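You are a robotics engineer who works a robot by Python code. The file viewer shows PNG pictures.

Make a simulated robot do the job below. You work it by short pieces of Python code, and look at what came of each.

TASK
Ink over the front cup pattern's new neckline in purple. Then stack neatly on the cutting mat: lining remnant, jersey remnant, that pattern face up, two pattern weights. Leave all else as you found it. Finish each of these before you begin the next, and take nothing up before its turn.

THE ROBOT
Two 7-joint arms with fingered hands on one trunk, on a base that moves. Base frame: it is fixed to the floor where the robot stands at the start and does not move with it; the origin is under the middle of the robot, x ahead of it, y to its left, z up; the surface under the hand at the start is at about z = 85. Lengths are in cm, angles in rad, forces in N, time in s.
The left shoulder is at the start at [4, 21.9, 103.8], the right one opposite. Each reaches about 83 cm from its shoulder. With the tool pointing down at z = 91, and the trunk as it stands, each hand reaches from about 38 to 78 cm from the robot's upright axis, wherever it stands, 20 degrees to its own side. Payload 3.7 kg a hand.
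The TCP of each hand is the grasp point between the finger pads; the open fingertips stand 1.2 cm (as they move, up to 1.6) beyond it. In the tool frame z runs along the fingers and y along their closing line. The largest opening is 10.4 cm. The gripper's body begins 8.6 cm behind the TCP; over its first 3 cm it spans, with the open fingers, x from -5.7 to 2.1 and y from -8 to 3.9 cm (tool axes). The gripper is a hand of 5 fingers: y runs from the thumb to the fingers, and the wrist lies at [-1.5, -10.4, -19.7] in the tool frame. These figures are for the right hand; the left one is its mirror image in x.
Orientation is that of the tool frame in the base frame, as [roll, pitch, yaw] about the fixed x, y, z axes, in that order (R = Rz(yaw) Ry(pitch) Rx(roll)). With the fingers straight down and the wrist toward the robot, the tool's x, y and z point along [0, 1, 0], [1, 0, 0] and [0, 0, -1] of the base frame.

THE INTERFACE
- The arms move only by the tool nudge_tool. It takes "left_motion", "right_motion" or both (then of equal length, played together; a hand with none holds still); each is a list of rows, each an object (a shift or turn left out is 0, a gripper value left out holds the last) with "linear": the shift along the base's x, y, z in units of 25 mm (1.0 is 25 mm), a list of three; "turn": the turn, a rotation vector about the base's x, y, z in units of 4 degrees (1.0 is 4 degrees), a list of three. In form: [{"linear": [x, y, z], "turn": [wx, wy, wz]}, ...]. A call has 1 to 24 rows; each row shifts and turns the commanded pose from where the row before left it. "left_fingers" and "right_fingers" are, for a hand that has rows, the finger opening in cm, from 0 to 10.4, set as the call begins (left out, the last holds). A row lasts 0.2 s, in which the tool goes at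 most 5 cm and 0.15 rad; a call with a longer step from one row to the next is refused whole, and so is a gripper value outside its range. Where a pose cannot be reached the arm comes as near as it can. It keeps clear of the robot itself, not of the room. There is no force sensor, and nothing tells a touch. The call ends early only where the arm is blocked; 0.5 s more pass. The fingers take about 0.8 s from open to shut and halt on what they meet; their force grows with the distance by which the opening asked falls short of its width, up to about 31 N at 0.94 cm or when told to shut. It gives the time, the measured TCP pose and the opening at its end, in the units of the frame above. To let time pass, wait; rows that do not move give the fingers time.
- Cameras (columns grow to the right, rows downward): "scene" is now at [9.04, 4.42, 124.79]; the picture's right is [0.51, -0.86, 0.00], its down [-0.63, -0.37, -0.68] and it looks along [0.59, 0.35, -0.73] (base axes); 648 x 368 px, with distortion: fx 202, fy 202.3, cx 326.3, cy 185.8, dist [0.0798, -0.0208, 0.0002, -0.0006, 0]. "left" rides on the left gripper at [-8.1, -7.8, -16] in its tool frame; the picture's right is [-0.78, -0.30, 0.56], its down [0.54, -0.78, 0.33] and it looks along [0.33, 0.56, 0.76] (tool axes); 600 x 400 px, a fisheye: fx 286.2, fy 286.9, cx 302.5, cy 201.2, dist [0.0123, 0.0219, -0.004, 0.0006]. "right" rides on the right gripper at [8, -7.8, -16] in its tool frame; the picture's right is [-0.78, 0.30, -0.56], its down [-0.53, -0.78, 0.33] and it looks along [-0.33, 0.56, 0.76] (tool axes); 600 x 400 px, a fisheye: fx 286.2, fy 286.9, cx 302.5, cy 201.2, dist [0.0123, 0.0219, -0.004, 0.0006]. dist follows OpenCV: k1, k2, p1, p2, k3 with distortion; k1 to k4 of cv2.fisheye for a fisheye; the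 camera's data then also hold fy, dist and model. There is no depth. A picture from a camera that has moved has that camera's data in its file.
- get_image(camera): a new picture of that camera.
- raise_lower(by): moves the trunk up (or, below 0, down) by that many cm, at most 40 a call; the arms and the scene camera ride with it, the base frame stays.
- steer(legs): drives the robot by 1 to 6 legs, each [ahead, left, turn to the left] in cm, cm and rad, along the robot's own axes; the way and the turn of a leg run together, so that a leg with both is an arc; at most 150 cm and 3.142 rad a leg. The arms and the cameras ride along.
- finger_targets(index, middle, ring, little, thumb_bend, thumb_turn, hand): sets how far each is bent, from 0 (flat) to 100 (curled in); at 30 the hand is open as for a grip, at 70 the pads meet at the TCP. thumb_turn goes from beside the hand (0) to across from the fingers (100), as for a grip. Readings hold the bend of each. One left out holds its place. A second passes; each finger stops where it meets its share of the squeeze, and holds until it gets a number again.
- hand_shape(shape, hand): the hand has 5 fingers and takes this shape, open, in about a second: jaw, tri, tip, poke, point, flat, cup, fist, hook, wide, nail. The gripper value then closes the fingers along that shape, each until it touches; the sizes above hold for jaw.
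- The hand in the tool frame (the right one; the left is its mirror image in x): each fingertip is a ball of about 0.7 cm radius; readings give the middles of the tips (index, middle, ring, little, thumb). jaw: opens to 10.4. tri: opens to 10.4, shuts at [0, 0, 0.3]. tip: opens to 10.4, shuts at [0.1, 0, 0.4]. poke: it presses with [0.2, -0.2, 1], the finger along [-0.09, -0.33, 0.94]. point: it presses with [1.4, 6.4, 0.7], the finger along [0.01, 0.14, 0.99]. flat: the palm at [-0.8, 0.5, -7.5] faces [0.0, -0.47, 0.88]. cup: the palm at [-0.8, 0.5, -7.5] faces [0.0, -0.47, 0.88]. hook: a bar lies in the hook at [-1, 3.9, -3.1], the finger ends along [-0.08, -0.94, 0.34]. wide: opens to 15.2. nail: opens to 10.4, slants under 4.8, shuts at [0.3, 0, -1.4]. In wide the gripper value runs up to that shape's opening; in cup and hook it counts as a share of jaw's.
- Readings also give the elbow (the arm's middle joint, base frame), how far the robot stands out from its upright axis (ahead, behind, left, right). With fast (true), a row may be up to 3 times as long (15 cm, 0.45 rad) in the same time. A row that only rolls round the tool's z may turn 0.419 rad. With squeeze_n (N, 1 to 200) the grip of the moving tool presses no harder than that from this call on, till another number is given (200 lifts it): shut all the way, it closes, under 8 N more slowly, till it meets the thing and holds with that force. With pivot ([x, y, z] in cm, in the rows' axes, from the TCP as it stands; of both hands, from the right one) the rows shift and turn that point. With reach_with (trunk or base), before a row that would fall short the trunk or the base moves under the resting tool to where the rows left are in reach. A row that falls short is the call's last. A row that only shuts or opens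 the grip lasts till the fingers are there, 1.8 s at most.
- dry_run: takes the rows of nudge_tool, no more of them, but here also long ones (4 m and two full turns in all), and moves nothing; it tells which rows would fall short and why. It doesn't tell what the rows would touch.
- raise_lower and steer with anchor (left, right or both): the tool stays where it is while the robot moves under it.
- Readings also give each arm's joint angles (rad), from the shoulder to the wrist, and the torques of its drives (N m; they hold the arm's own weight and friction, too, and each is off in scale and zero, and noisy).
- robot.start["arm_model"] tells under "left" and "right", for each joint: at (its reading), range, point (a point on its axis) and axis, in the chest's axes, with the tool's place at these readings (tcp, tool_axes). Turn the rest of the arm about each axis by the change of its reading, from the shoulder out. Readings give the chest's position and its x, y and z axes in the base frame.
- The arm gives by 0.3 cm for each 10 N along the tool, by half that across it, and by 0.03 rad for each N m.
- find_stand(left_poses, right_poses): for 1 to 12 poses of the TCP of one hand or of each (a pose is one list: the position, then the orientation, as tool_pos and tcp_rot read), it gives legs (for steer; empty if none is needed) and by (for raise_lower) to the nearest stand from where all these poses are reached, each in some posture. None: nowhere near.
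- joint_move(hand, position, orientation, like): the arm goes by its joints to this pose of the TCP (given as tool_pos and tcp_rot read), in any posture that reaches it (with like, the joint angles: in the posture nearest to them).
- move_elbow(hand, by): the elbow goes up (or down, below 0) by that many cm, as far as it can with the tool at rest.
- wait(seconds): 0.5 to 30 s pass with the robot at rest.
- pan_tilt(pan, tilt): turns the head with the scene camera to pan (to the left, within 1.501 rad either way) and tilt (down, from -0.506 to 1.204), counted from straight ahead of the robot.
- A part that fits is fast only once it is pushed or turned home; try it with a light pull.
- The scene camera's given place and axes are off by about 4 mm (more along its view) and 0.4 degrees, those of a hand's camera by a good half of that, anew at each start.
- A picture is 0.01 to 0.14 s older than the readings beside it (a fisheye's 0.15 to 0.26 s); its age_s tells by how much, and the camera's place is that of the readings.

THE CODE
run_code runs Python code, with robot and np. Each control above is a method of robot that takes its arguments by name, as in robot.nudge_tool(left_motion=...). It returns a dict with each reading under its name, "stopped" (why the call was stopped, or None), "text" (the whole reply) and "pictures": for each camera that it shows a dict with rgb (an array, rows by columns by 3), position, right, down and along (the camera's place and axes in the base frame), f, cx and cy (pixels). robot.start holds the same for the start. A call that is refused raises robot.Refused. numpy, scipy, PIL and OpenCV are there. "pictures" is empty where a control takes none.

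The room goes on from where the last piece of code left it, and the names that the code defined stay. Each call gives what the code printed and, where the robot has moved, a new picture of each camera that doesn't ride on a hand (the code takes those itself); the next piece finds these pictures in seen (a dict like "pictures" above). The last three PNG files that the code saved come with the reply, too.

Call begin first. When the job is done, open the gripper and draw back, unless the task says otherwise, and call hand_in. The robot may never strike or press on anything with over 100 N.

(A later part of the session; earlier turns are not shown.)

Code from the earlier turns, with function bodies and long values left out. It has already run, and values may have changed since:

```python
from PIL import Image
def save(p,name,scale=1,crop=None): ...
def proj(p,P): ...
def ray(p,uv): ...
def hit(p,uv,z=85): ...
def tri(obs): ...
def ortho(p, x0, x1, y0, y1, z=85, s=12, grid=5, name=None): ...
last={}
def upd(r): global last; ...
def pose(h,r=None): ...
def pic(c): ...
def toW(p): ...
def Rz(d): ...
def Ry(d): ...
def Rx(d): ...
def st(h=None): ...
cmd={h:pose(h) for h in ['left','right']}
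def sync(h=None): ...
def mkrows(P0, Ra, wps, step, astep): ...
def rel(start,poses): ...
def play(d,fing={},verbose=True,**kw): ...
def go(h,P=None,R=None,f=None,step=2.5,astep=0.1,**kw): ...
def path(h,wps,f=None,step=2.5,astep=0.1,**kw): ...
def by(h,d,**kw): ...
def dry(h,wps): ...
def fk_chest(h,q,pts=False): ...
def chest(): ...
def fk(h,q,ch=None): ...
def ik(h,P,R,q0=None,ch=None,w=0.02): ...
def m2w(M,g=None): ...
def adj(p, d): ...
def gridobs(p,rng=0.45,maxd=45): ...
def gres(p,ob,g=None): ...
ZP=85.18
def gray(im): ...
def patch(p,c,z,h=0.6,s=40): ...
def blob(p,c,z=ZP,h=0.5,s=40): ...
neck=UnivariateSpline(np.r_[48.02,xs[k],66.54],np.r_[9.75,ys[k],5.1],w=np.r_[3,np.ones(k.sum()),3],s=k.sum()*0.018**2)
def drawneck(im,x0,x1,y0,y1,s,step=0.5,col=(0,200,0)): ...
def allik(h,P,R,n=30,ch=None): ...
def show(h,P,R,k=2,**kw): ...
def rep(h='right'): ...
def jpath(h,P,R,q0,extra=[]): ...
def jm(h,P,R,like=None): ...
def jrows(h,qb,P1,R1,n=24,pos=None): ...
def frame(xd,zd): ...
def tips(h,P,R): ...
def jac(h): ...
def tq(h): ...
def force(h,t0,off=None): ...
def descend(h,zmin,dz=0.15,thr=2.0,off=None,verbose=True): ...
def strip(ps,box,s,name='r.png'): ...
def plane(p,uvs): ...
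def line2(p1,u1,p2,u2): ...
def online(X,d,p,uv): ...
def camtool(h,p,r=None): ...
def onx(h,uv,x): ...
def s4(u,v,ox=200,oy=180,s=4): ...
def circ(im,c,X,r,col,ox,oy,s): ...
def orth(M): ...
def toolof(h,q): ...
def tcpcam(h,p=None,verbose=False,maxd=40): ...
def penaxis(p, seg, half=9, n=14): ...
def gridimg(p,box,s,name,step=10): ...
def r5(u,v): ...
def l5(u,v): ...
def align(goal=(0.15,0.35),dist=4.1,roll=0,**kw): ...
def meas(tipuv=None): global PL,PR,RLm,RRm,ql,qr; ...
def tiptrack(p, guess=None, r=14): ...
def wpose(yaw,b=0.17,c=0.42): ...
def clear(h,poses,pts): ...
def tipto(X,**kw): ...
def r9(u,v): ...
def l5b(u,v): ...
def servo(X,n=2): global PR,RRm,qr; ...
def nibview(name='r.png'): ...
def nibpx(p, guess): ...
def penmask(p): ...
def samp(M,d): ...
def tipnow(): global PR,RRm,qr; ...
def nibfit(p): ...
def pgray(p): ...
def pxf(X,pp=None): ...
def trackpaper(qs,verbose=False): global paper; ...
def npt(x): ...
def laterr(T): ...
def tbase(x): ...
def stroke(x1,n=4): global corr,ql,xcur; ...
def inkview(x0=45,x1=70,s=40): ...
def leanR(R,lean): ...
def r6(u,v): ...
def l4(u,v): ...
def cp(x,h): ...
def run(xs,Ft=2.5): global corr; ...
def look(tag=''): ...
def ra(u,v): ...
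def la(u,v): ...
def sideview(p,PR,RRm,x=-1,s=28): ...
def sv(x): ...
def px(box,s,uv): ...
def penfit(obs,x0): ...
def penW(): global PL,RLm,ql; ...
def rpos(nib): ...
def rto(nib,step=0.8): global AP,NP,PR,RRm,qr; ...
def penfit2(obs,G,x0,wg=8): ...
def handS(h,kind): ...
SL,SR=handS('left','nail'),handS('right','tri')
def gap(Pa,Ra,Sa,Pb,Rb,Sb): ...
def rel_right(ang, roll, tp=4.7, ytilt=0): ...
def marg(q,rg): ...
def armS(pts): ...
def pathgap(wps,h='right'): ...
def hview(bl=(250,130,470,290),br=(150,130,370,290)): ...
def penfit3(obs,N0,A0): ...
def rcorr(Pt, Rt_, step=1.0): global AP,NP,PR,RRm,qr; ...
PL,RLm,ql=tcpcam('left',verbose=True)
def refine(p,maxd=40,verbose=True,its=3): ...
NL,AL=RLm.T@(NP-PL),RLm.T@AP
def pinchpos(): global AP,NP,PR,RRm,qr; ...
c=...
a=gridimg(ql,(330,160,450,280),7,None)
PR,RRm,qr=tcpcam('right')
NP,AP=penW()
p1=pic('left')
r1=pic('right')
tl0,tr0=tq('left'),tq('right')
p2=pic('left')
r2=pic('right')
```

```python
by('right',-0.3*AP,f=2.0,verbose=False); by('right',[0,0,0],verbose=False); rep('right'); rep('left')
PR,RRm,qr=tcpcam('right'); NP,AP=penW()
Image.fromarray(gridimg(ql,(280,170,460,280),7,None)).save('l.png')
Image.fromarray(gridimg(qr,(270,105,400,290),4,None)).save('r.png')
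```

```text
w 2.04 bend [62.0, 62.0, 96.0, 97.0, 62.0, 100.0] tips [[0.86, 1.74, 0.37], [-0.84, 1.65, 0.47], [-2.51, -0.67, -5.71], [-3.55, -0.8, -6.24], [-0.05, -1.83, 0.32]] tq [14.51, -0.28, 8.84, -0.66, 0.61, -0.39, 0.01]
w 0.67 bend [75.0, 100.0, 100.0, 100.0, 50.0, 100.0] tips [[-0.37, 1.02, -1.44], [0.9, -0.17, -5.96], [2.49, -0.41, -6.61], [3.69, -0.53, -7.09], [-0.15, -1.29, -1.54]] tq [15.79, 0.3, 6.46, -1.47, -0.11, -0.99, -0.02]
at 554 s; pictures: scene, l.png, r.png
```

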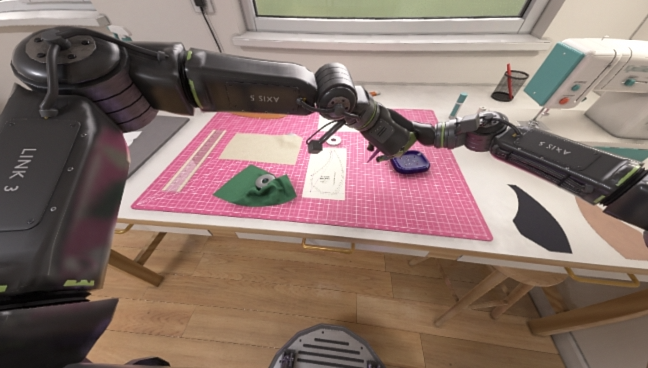

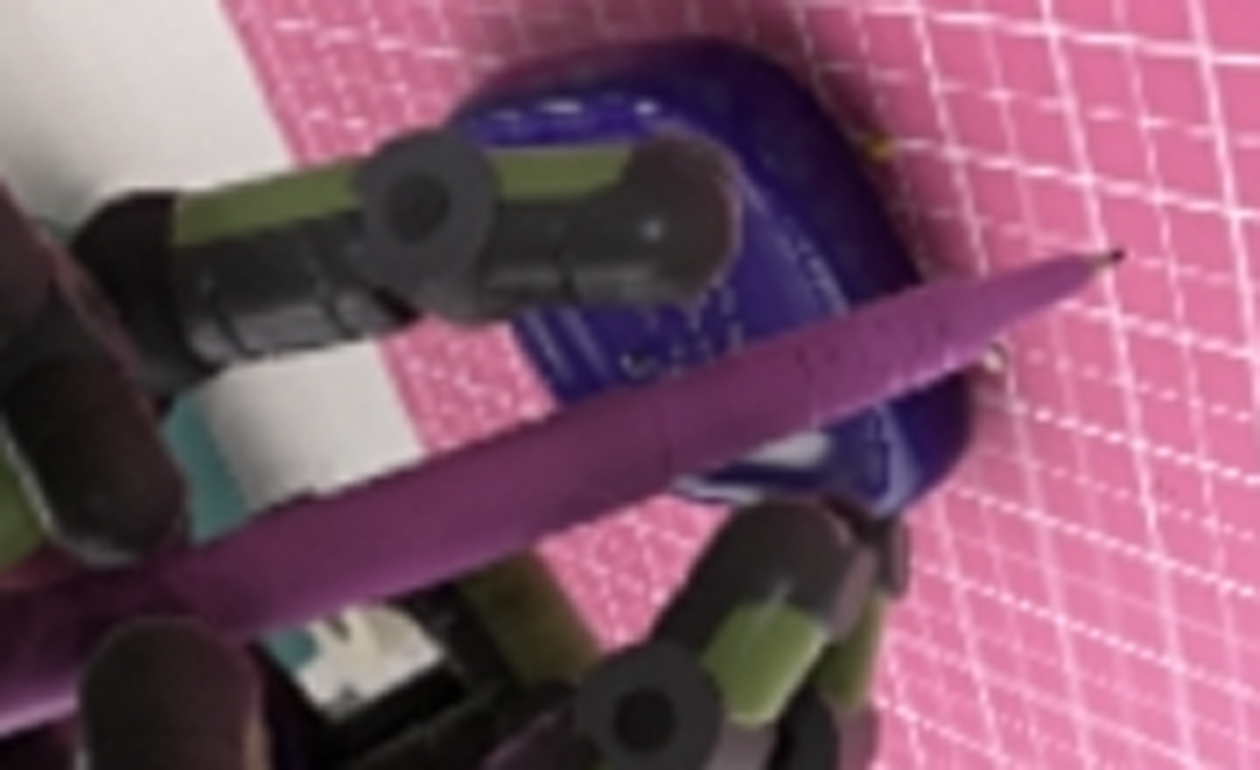

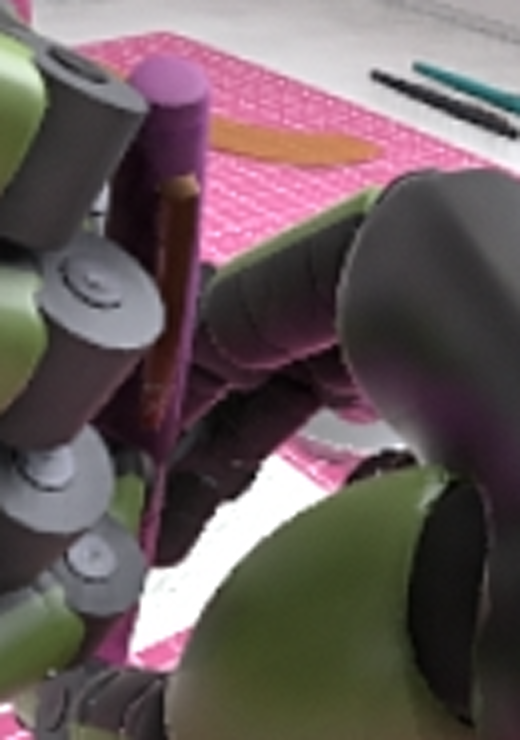

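```python
obs=[(ql,px((280,170),7,(1122,254)),0,1),(ql,px((280,170),7,(968,322)),1.85,0.5),(ql,px((280,170),7,(655,440)),5.5,0.5),(ql,px((280,170),7,(185,595)),10.0,0.3),
     (qr,px((270,105),4,(168,80)),16,0.7),(qr,px((270,105),4,(112,655)),4.5,0.15)]
NP,AP=penfit3(obs,PL+RLm@NL,RLm@AL); NL,AL=RLm.T@(NP-PL),RLm.T@AP; print(NL,AL,NL+10.4*AL)
tgt=np.array([0.07,0.2,0.36])
for i in range(3):
    c=pinchpos(); e=c-tgt; a_=RRm.T@AP; e-=a_*(e@a_)
    if np.linalg.norm(e)<0.07: break
    by('right',RRm@e*0.9,verbose=False)
c=pinchpos()
by('right',[0,0,0],f=0,squeeze_n=13); rep('right')
upd(robot.wait(seconds=0.5)); rep('right')
PR,RRm,qr=tcpcam('right'); NP,AP=penW(); hview(br=(200,110,420,270))
```

```text
[-0.2  0.1  0.3 -0.6 -0.5 -0.   0.7  0.2 -0.   0.1  0.2 -1.8]
[-9.18 -0.4   4.11] [ 0.88 -0.   -0.48] [-0.04 -0.43 -0.85]
pinch at t=4.71 [-0.3   0.12  0.14] axis [ 0.54  0.   -0.84] lw 0.67
pinch at t=4.63 [-0.06  0.25  0.29] axis [ 0.54  0.   -0.84] lw 0.67
pinch at t=4.60 [0.04 0.24 0.36] axis [ 0.54  0.   -0.84] lw 0.67
pinch at t=4.60 [0.04 0.24 0.36] axis [ 0.54  0.   -0.84] lw 0.67
right at [54.22 -8.09 95.8 ] err [-0.06  0.13 -0.05] aerr [ 0.1   0.06 -0.24] w 0.18 t 556.9
w 0.18 bend [70.0, 70.0, 98.0, 99.0, 69.0, 100.0] tips [[0.9, 0.72, 0.46], [-0.9, 0.72, 0.42], [-2.43, -0.68, -6.04], [-3.58, -0.82, -6.49], [-0.17, -0.97, 0.28]] tq [14.68, 0.45, 8.98, -0.57, 0.62, -0.55, 0.03]
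w 0.15 bend [69.0, 70.0, 100.0, 100.0, 69.0, 100.0] tips [[1.01, 0.72, 0.36], [-0.79, 0.77, 0.4], [-2.56, -0.64, -6.32], [-3.59, -0.73, -6.85], [0.01, -0.89, 0.33]] tq [15.23, 0.41, 9.06, -0.87, 0.68, -0.46, 0.02]
at 557 s; pictures: scene, r.png
```

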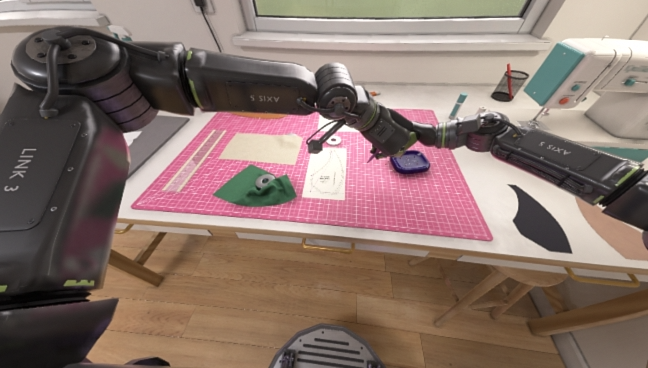

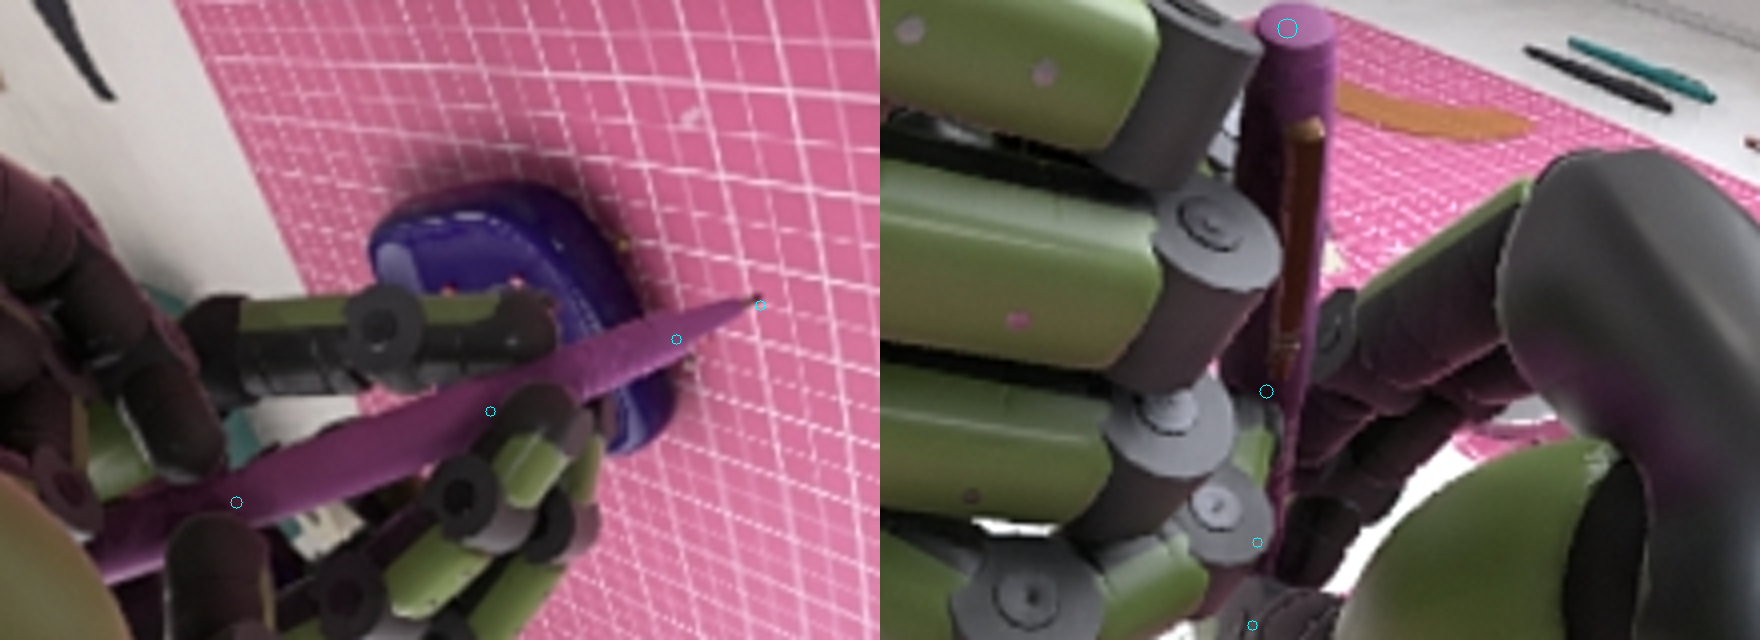

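```python
p1,r1=pic('left'),pic('right')
by('left',[0,0,0],f=2.0); by('left',[0,0,0],verbose=False); rep('left'); rep('right')
p2,r2=pic('left'),pic('right')
strip([p1,p2],(280,170,460,290),4.5,'a.png'); strip([r1,r2],(250,95,400,290),4,'r.png')
```

```text
left at [ 53.88 -10.32 100.56] err [-0.12 -0.32  0.06] aerr [-0.12 -0.01 -0.17] w 2.06 t 558.7
w 2.07 bend [72.0, 93.0, 95.0, 96.0, 50.0, 100.0] tips [[-0.29, 1.64, -1.36], [0.89, -0.41, -4.69], [2.54, -0.68, -5.52], [3.62, -0.84, -6.27], [-0.23, -1.76, -1.47]] tq [15.6, 0.37, 6.29, -1.48, -0.08, -0.99, -0.02]
w 0.14 bend [70.0, 70.0, 100.0, 100.0, 69.0, 100.0] tips [[0.91, 0.62, 0.37], [-0.73, 0.75, 0.45], [-2.5, -0.52, -6.7], [-3.66, -0.51, -7.03], [0.01, -0.89, 0.33]] tq [14.94, -0.15, 8.86, -0.62, 0.66, -0.36, 0.0]
at 559 s; pictures: scene, a.png, r.png
```

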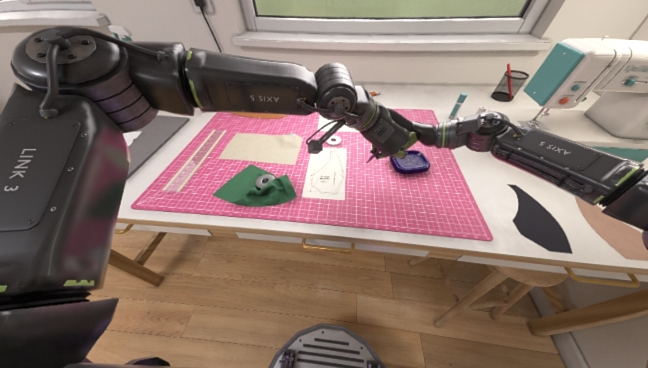

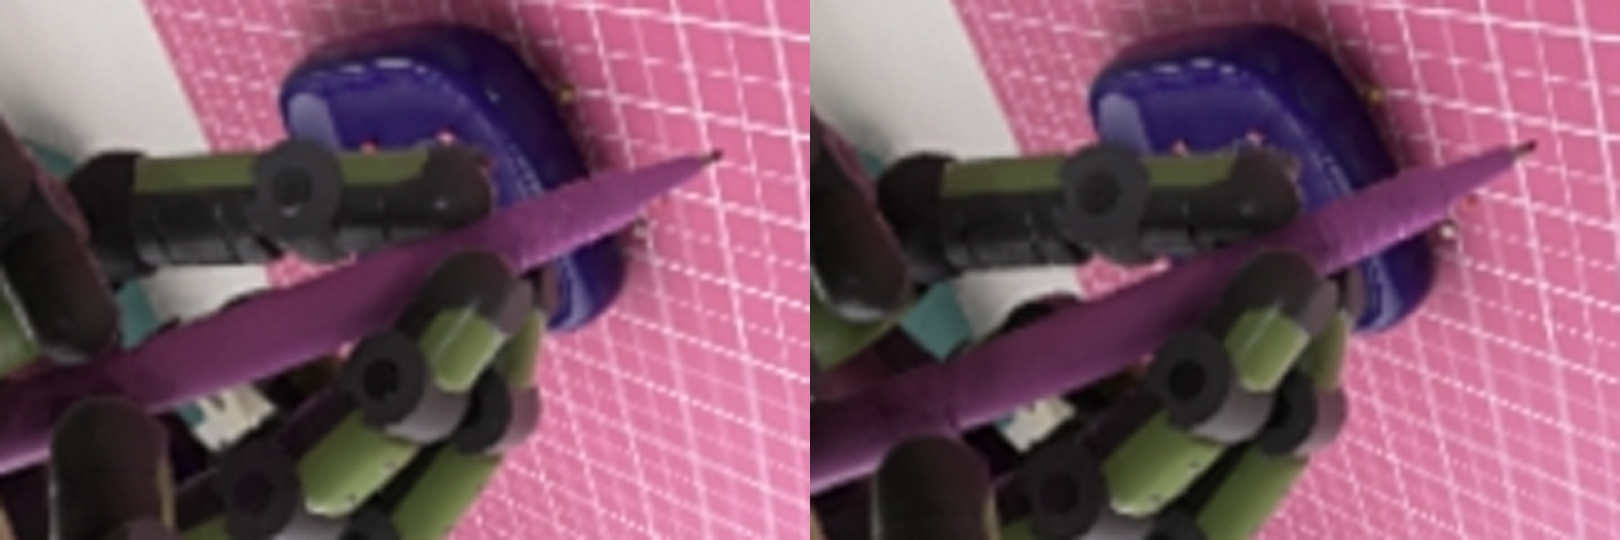

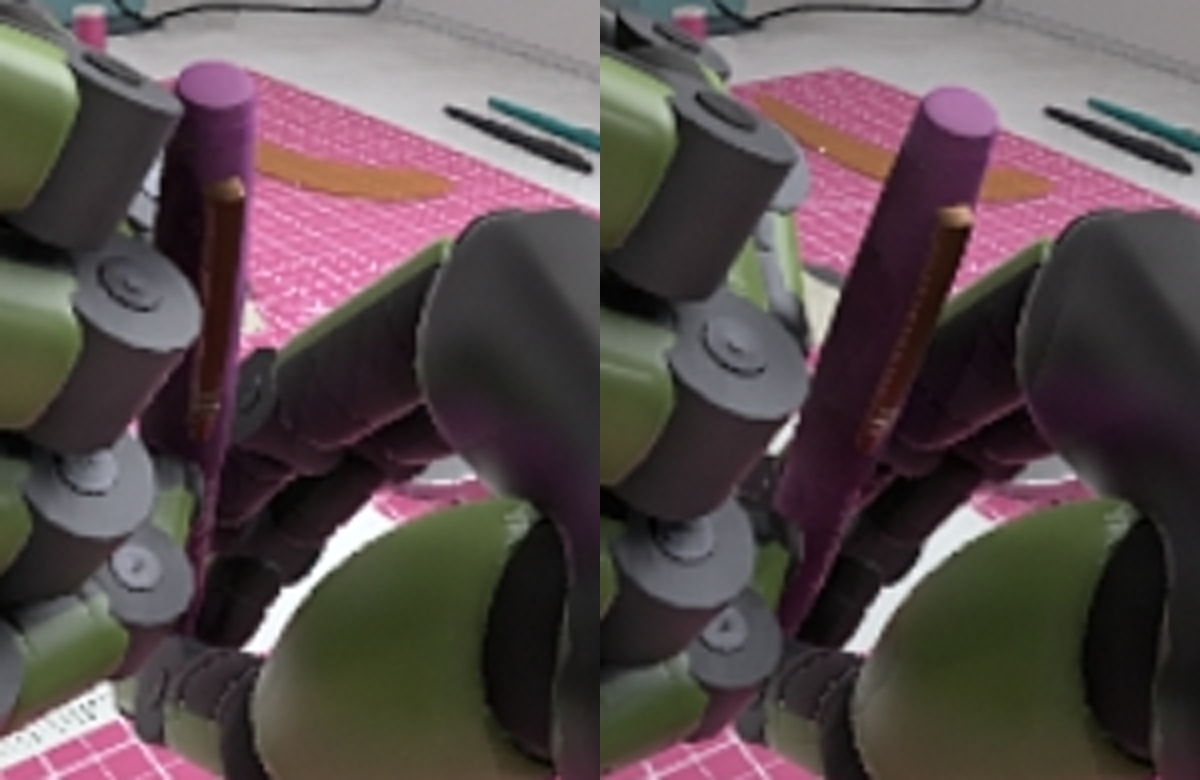

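```python
d=RLm@np.array([-0.35,0,-0.94]); by('left',d*7,step=1.0); rep('right')
PR,RRm,qr=tcpcam('right',verbose=True); PL,RLm,ql=tcpcam('left',verbose=True)
save(ql,'l.png',2); save(qr,'r.png',2)
```

```text
left at [ 47.88  -6.75 101.91] err [-0.15 -0.18  0.04] aerr [-0.09  0.04 -0.22] w 2.07 t 561.3
w 0.14 bend [70.0, 70.0, 100.0, 100.0, 69.0, 100.0] tips [[0.91, 0.62, 0.37], [-0.73, 0.75, 0.45], [-2.5, -0.52, -6.7], [-3.66, -0.51, -7.03], [0.01, -0.89, 0.33]] tq [14.95, -0.23, 9.03, -0.53, 0.67, -0.38, 0.02]
n 205 / 205 dpos [ 0.28 -0.03 -0.16]
n 333 / 345 dpos [-0.24  0.07 -0.39]
at 561 s; pictures: scene, l.png, r.png
```

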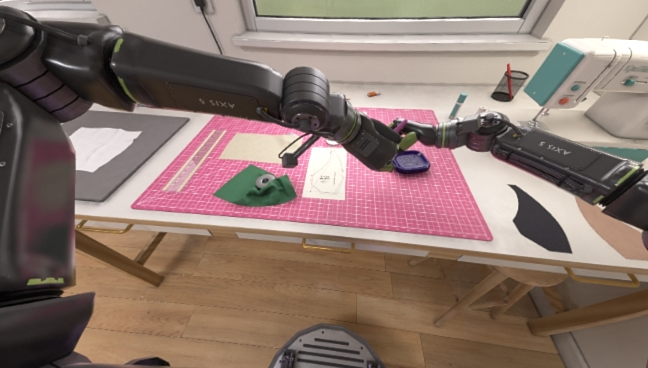

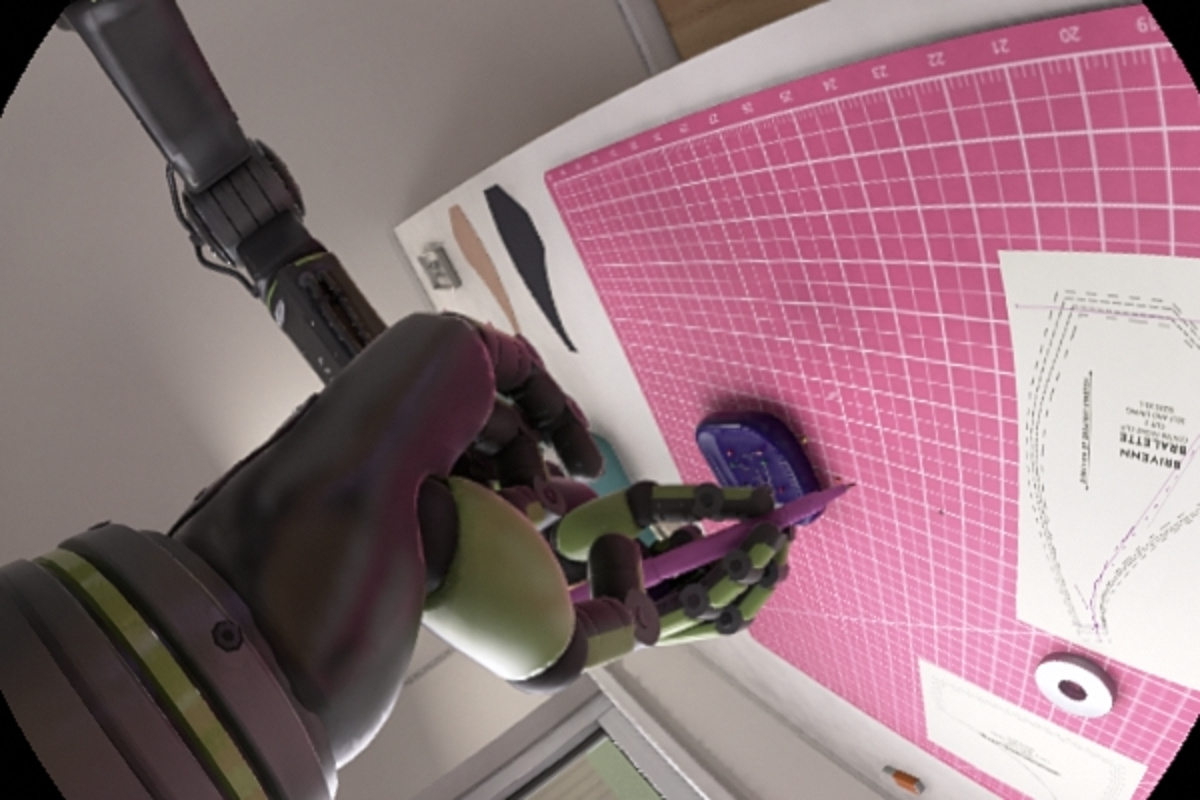

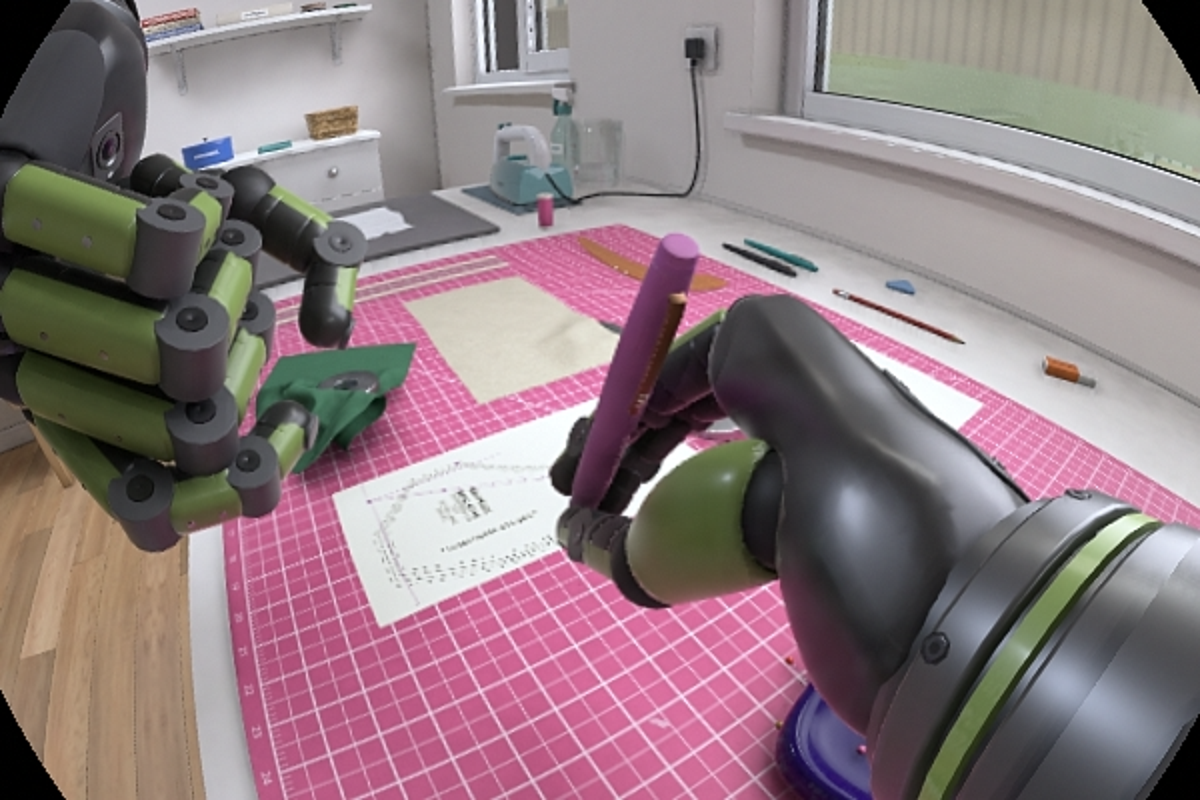

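```python
Wb=PR+RRm@np.array([2,-1,-6.]); dv=ray(ql,np.array([[440.,215.]]))[0]; camt=Wb-24*dv; dP=camt-ql['position']; print(dP,camt)
print(ik('left',cmd['left'][0]+dP,cmd['left'][1],w=0.003)[:2])
NP,AP=PR+RRm@np.array([-2,0.2,4.4]),RRm@np.array([0.45,0,-0.89]); pathgap([(cmd['left'][0]+dP,None)],'left')
by('left',dP,step=1.5)
PR,RRm,qr=tcpcam('right',verbose=True); PL,RLm,ql=tcpcam('left',verbose=True); print(RRm.T@(ql['position']-PR))
Image.fromarray(gridimg(ql,(330,120,580,320),5,None)).save('l.png')
```

```text
[ 2.64 -8.35  9.32] [ 39.55   0.33 115.63]
(array([ 2.06,  0.21, -1.65,  1.56, -1.33,  0.73,  1.87]), np.float64(8.000041140074353e-05))
hand gap min 2.0 end 2.0; pen gap min 4.4; lowest 101.3
left at [ 50.45 -15.36 111.16] err [-0.23 -0.45 -0.03] aerr [ 0.03  0.34 -0.14] w 2.07 t 563.6
n 210 / 210 dpos [ 0.3  -0.06 -0.19]
n 274 / 278 dpos [-0.15  0.02 -0.29]
[25.88  1.06 -4.42]
at 564 s; pictures: scene, l.png
```

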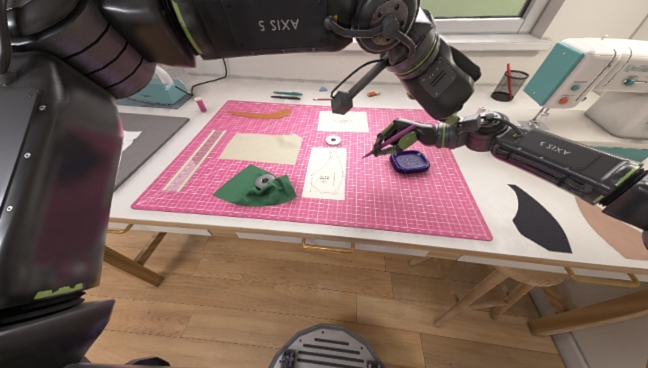

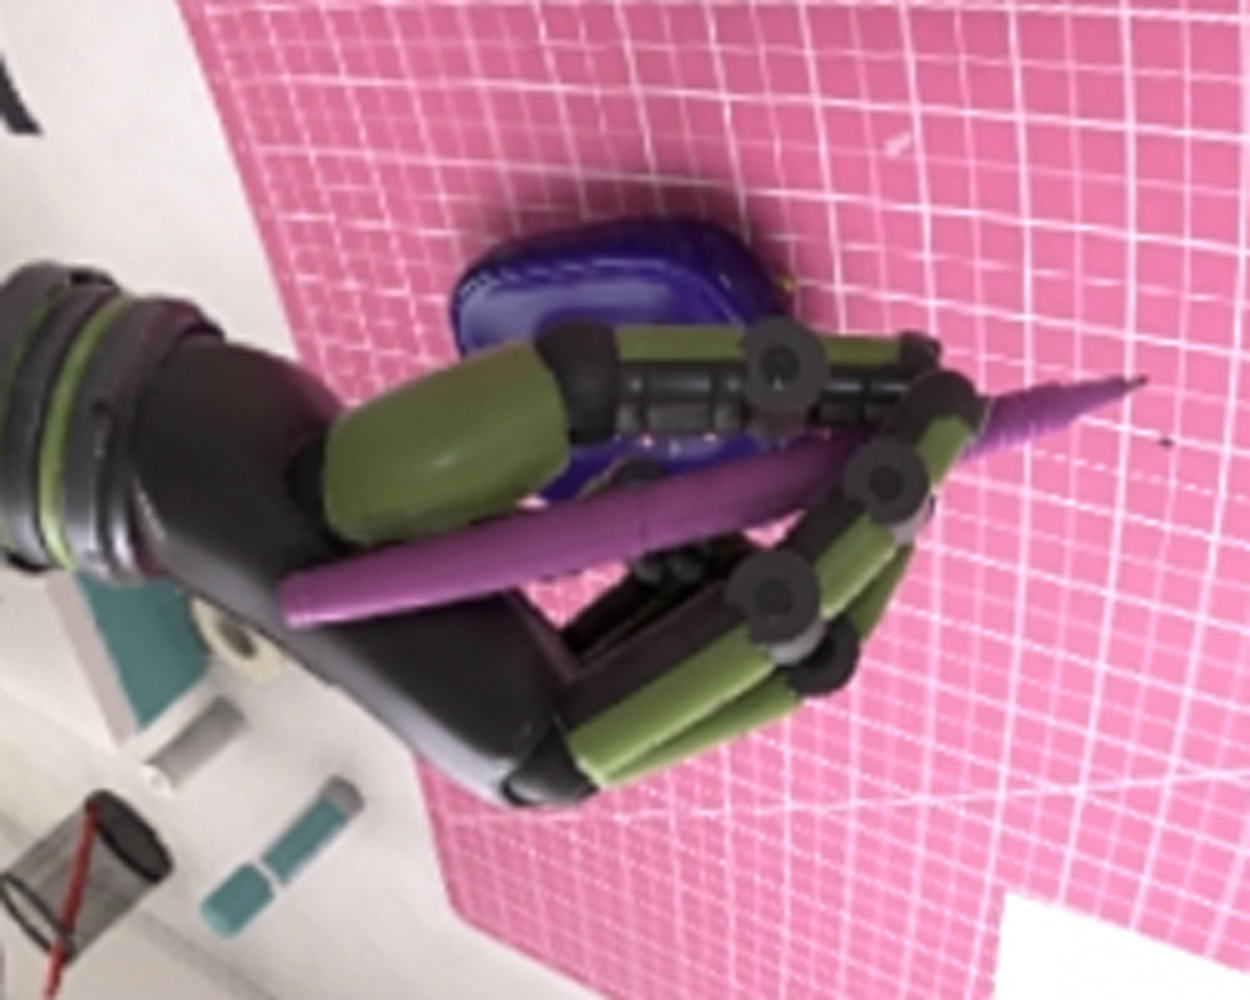

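```python
rep('right')
Image.fromarray(gridimg(qr,(260,100,400,300),5,None)).save('r.png')
obs=[(ql,px((330,120),5,(1146,379)),0,1),(ql,px((330,120),5,(1060,403)),1.85,0.5),(ql,px((330,120),5,(643,515)),10,0.5),(ql,px((330,120),5,(290,600)),16.0,0.5),
     (qr,px((0,0),2,(678,246)),16,0.7),(qr,px((0,0),2,(588,505)),5,0.1)]
NP,AP=penfit3(obs,NP,AP); NR,AR=RRm.T@(NP-PR),RRm.T@AP; print(NR,AR,NR+4.6*AR,NR+13*AR,NR+16*AR)
im=sideview(ql,PR,RRm,x=1.8,s=50); Image.fromarray(im).save('a.png')
```

```text
w 0.01 bend [70.0, 73.0, 100.0, 100.0, 72.0, 100.0] tips [[0.91, 0.56, 0.41], [-0.95, -0.05, 0.07], [-2.53, -0.44, -6.64], [-3.66, -0.51, -7.03], [0.15, -0.15, 0.14]] tq [15.23, -0.5, 8.89, -0.65, 0.65, -0.43, 0.03]
[-0.5 -0.6  0.4  0.1 -0.2  2.3 -2.6  4.1 -1.   1.9 -0.8 -2.3]
[-0.25  1.71  4.28] [ 0.35 -0.14 -0.93] [1.37 1.08 0.02] [ 4.33 -0.05 -7.76] [  5.39  -0.46 -10.54]
at 564 s; pictures: r.png, a.png
```

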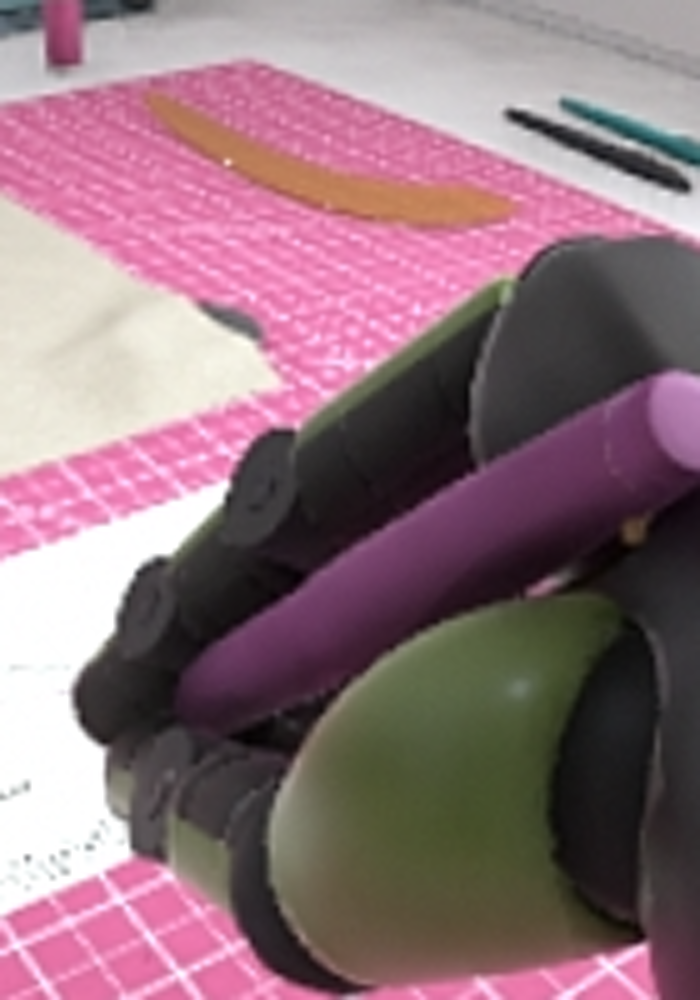

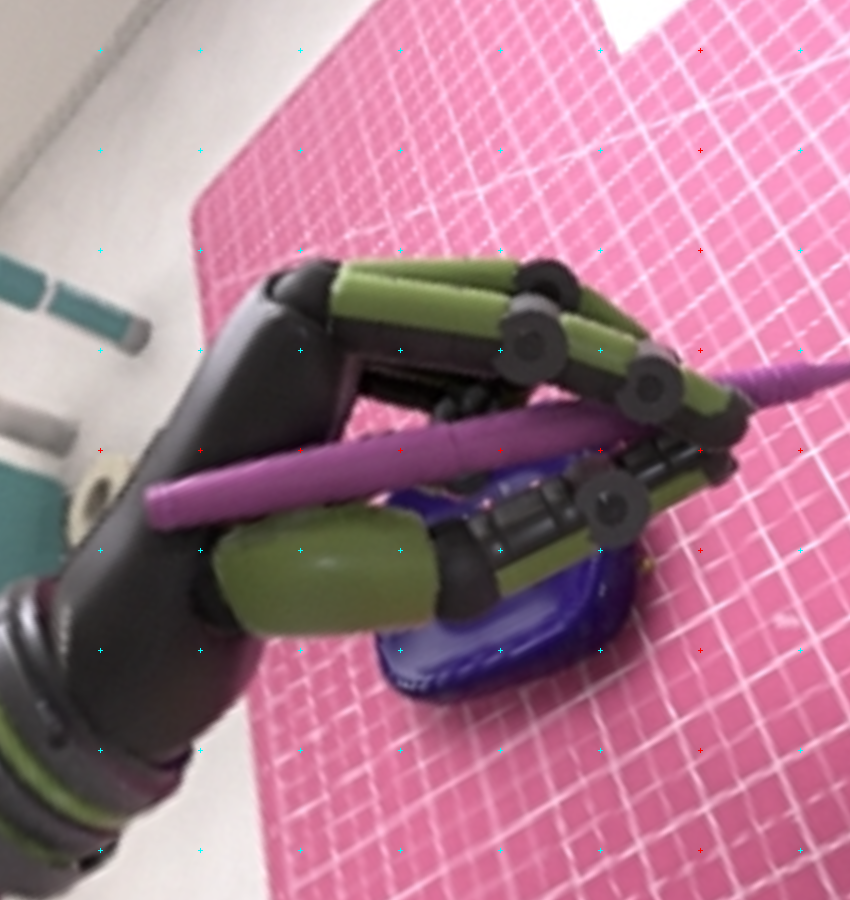

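```python
obs=[(ql,px((330,120),5,(1146,379)),0,1),(ql,px((330,120),5,(1060,403)),1.85,0.5),(ql,px((330,120),5,(643,515)),10,0.5),(ql,px((330,120),5,(290,600)),16.0,0.5),
     (qr,px((260,100),5,(692,428)),16,0.5),(qr,px((260,100),5,(215,695)),5.5,0.1)]
NP,AP=penfit3(obs,NP,AP); NR,AR=RRm.T@(NP-PR),RRm.T@AP; print(NR,AR,NR+4.6*AR,NR+13*AR,NR+16*AR)
l0,r0=ql,qr
upd(robot.wait(seconds=3)); rep('right'); PR,RRm,qr=tcpcam('right'); PL,RLm,ql=tcpcam('left')
strip([l0,ql],(380,170,570,290),4.5,'a.png'); strip([r0,qr],(260,140,430,300),5,'r.png')
```

```text
[ 0.  -0.1  0.1  0.1 -0.6  0.6  0.1  0.4 -0.3  0.3  0.1  0.2]
[-1.1   1.78  4.6 ] [ 0.23 -0.18 -0.96] [-0.06  0.96  0.19] [ 1.83 -0.53 -7.86] [  2.51  -1.06 -10.73]
w 0.01 bend [70.0, 73.0, 100.0, 100.0, 73.0, 100.0] tips [[0.91, 0.56, 0.41], [-0.95, -0.05, 0.07], [-2.53, -0.44, -6.64], [-3.66, -0.51, -7.03], [0.07, -0.02, 0.11]] tq [14.71, 0.06, 8.82, -0.61, 0.67, -0.38, 0.03]
at 567 s; pictures: scene, a.png, r.png
```

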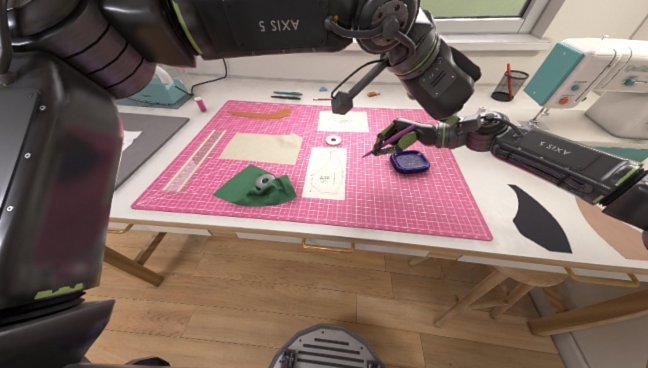

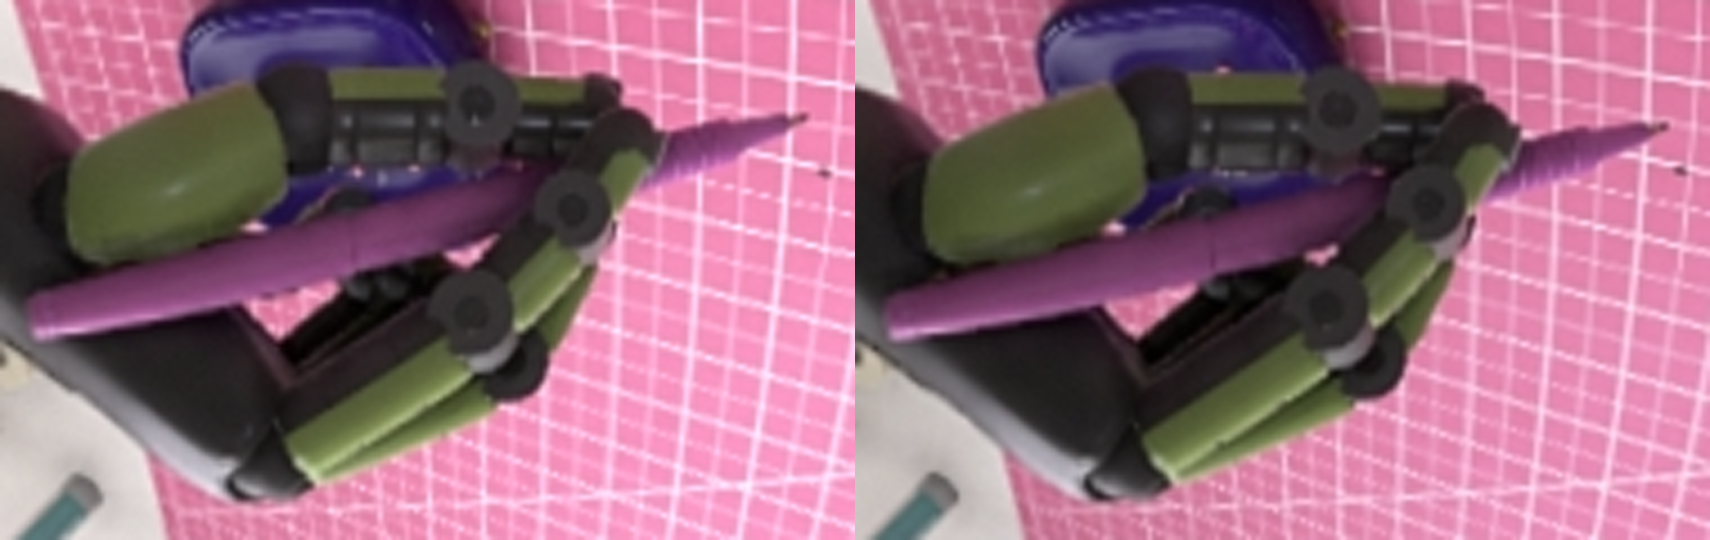

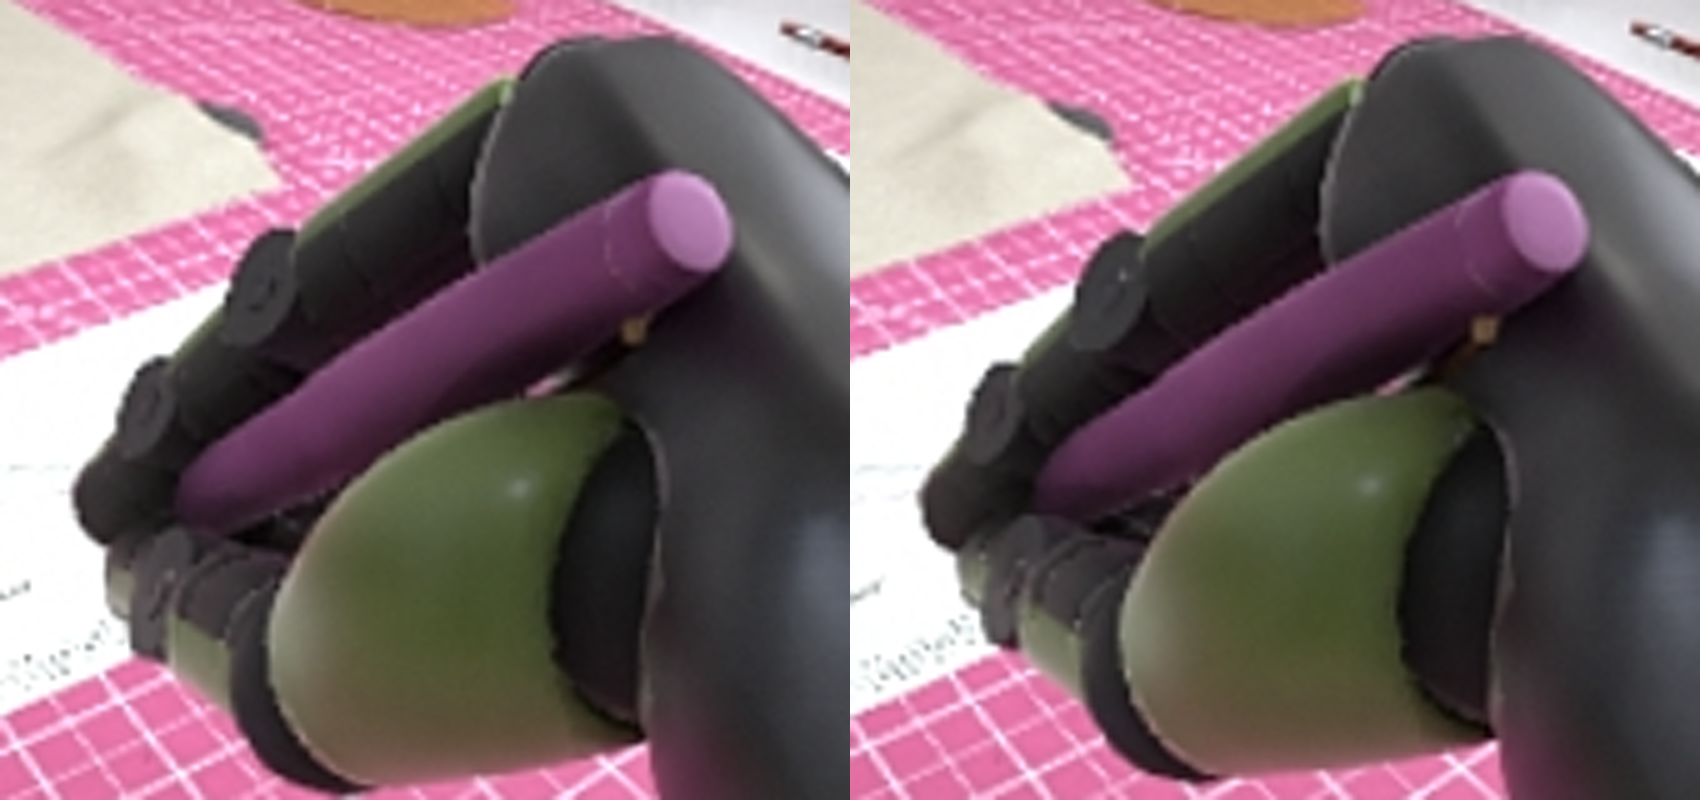

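```python
NR=np.array([-1.1,1.9,4.6]); AR=np.array([2.51,-1.06,-10.73])-NR; AR/=np.linalg.norm(AR)
def wR(yaw,E=55,roll=0):
    # pen rear toward the robot, turned by yaw to the left; tool +x side up
    a=np.array([-np.cos(np.radians(E))*np.cos(np.radians(yaw)),np.cos(np.radians(E))*np.sin(np.radians(yaw)),np.sin(np.radians(E))])
    return frame(a,[0,0,1])@Rx(roll)@frame(AR,[1,0,0]).T
xs=np.arange(66.5,47.9,-1.5); print(np.c_[xs,neck(xs),np.degrees(np.arctan(-(neck(xs+0.05)-neck(xs-0.05))/0.1))].T)
for yaw in (15,5,-5):
    R=wR(yaw); print('yaw',yaw,R[:,2]); q=np.array(last['right_joint angles'])
    for x in (66.5,57,48):
        P=np.r_[npt(x),ZP]-R@NR; q,e,pts=ik('right',P,R,q,w=0.003); print('  ',x,q,'e %.2f'%e,'elbow',pts[3],'wrist',pts[5],'low',((P+SR[:,:3]@R.T)[:,2]-SR[:,3]).min().round(1))
print(last['text'])
```

```text
[[ 66.5   65.    63.5   62.    60.5   59.    57.5   56.    54.5   53.    51.5   50.    48.5 ]
 [  5.08   4.68   4.63   4.86   5.28   5.77   6.27   6.79   7.34   7.95   8.58   9.17   9.64]
 [-22.15  -8.02   4.13  12.79  17.33  18.36  18.7   19.49  21.19  22.66  22.74  19.99  14.11]]
yaw 15 [ 0.75 -0.01 -0.66]
   66.5 [ 1.33 -0.35 -1.38  0.74  0.31 -1.79  2.95] e 1.61 elbow [ 32.47  -9.47 103.01] wrist [ 48.26  15.27 102.67] low 87.2
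   57 [ 1.18 -0.35 -1.28  0.98  0.13 -1.96  2.95] e 4.17 elbow [31.22 -9.5  98.98] wrist [ 42.27  17.57 101.52] low 87.2
   48 [ 0.48 -0.35 -1.05  1.6  -0.84 -1.96  2.55] e 7.08 elbow [18.55 -9.65 84.32] wrist [27.98 14.57 97.95] low 87.2
yaw 5 [ 0.74  0.13 -0.66]
   66.5 [ 1.22 -0.31 -1.2   0.86  0.06 -1.78  2.77] e 0.00 elbow [ 32.14 -10.69 100.05] wrist [ 47.53  14.19 102.43] low 87.2
   57 [ 1.23 -0.2  -1.41  1.25  0.29 -1.96  2.95] e 3.02 elbow [ 33.18 -13.98  99.72] wrist [ 39.87  14.5  102.13] low 87.2
   48 [ 0.48 -0.35 -1.04  1.65 -0.83 -1.96  2.42] e 4.64 elbow [18.46 -9.65 84.27] wrist [27.39 14.02 99.15] low 87.2
yaw -5 [ 0.71  0.25 -0.66]
   66.5 [ 1.23 -0.15 -1.31  1.11  0.19 -1.73  2.74] e 0.00 elbow [ 33.64 -15.64  99.81] wrist [ 46.22  10.74 102.43] low 87.2
   57 [ 1.26 -0.08 -1.47  1.47  0.34 -1.96  2.95] e 0.98 elbow [ 34.13 -17.55 100.18] wrist [ 37.29  11.54 102.4 ] low 87.2
   48 [ 1.15 -0.07 -1.46  1.7   0.28 -1.96  2.95] e 6.01 elbow [ 33.02 -18.03  97.03] wrist [ 30.76  10.87 101.57] low 87.2
t: 566.6
left_tool_pos: [52.64, 3.48, 111.14]
left_tcp_rot: [-2.493, -0.89, -0.78]
left_grip_width: 2.07
left_shape: nail
left_bend: [72.0, 93.0, 95.0, 96.0, 50.0, 100.0]
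left_fingertips: [[-0.29, 1.64, -1.36], [0.89, -0.41, -4.69], [2.54, -0.68, -5.52], [3.62, -0.84, -6.27], [-0.23, -1.76, -1.47]]
left_joint angles: [2.082, 0.194, -1.674, 1.552, -1.306, 0.716, 1.871]
left_joint torques: [14.63, 1.28, 5.85, -2.29, -0.17, -0.95, -0.05]
left_elbow: [20.32, 35.58, 125.07]
right_tool_pos: [53.58, 11.63, 95.81]
right_tcp_rot: [2.659, -0.69, 2.929]
right_grip_width: 0.01
right_shape: tri
right_bend: [70.0, 73.0, 100.0, 100.0, 73.0, 100.0]
right_fingertips: [[0.91, 0.56, 0.41], [-0.95, -0.05, 0.07], [-2.53, -0.44, -6.64], [-3.66, -0.51, -7.03], [0.07, -0.02, 0.11]]
right_joint angles: [1.468, 0.831, -1.573, 1.45, -0.489, 0.693, 2.592]
right_joint torques: [14.71, 0.06, 8.82, -0.61, 0.67, -0.38, 0.03]
right_elbow: [40.59, -31.6, 107.48]
trunk travel left (down, up): [-33.6, 13.6]
robot x, y, heading: [0.26, -0.41, 0.362]
stands out: [61.8, 38.1, 31.9, 50.7]
chest position: [0.25, -0.07, 109.7]
chest axes: [[0.9345, 0.3559, -0.0024], [-0.3559, 0.9345, 0.0014], [0.0027, -0.0004, 1.0]]
head pan, tilt: [0.101, 0.85]
at 567 s; pictures: none, as the robot has not moved
```

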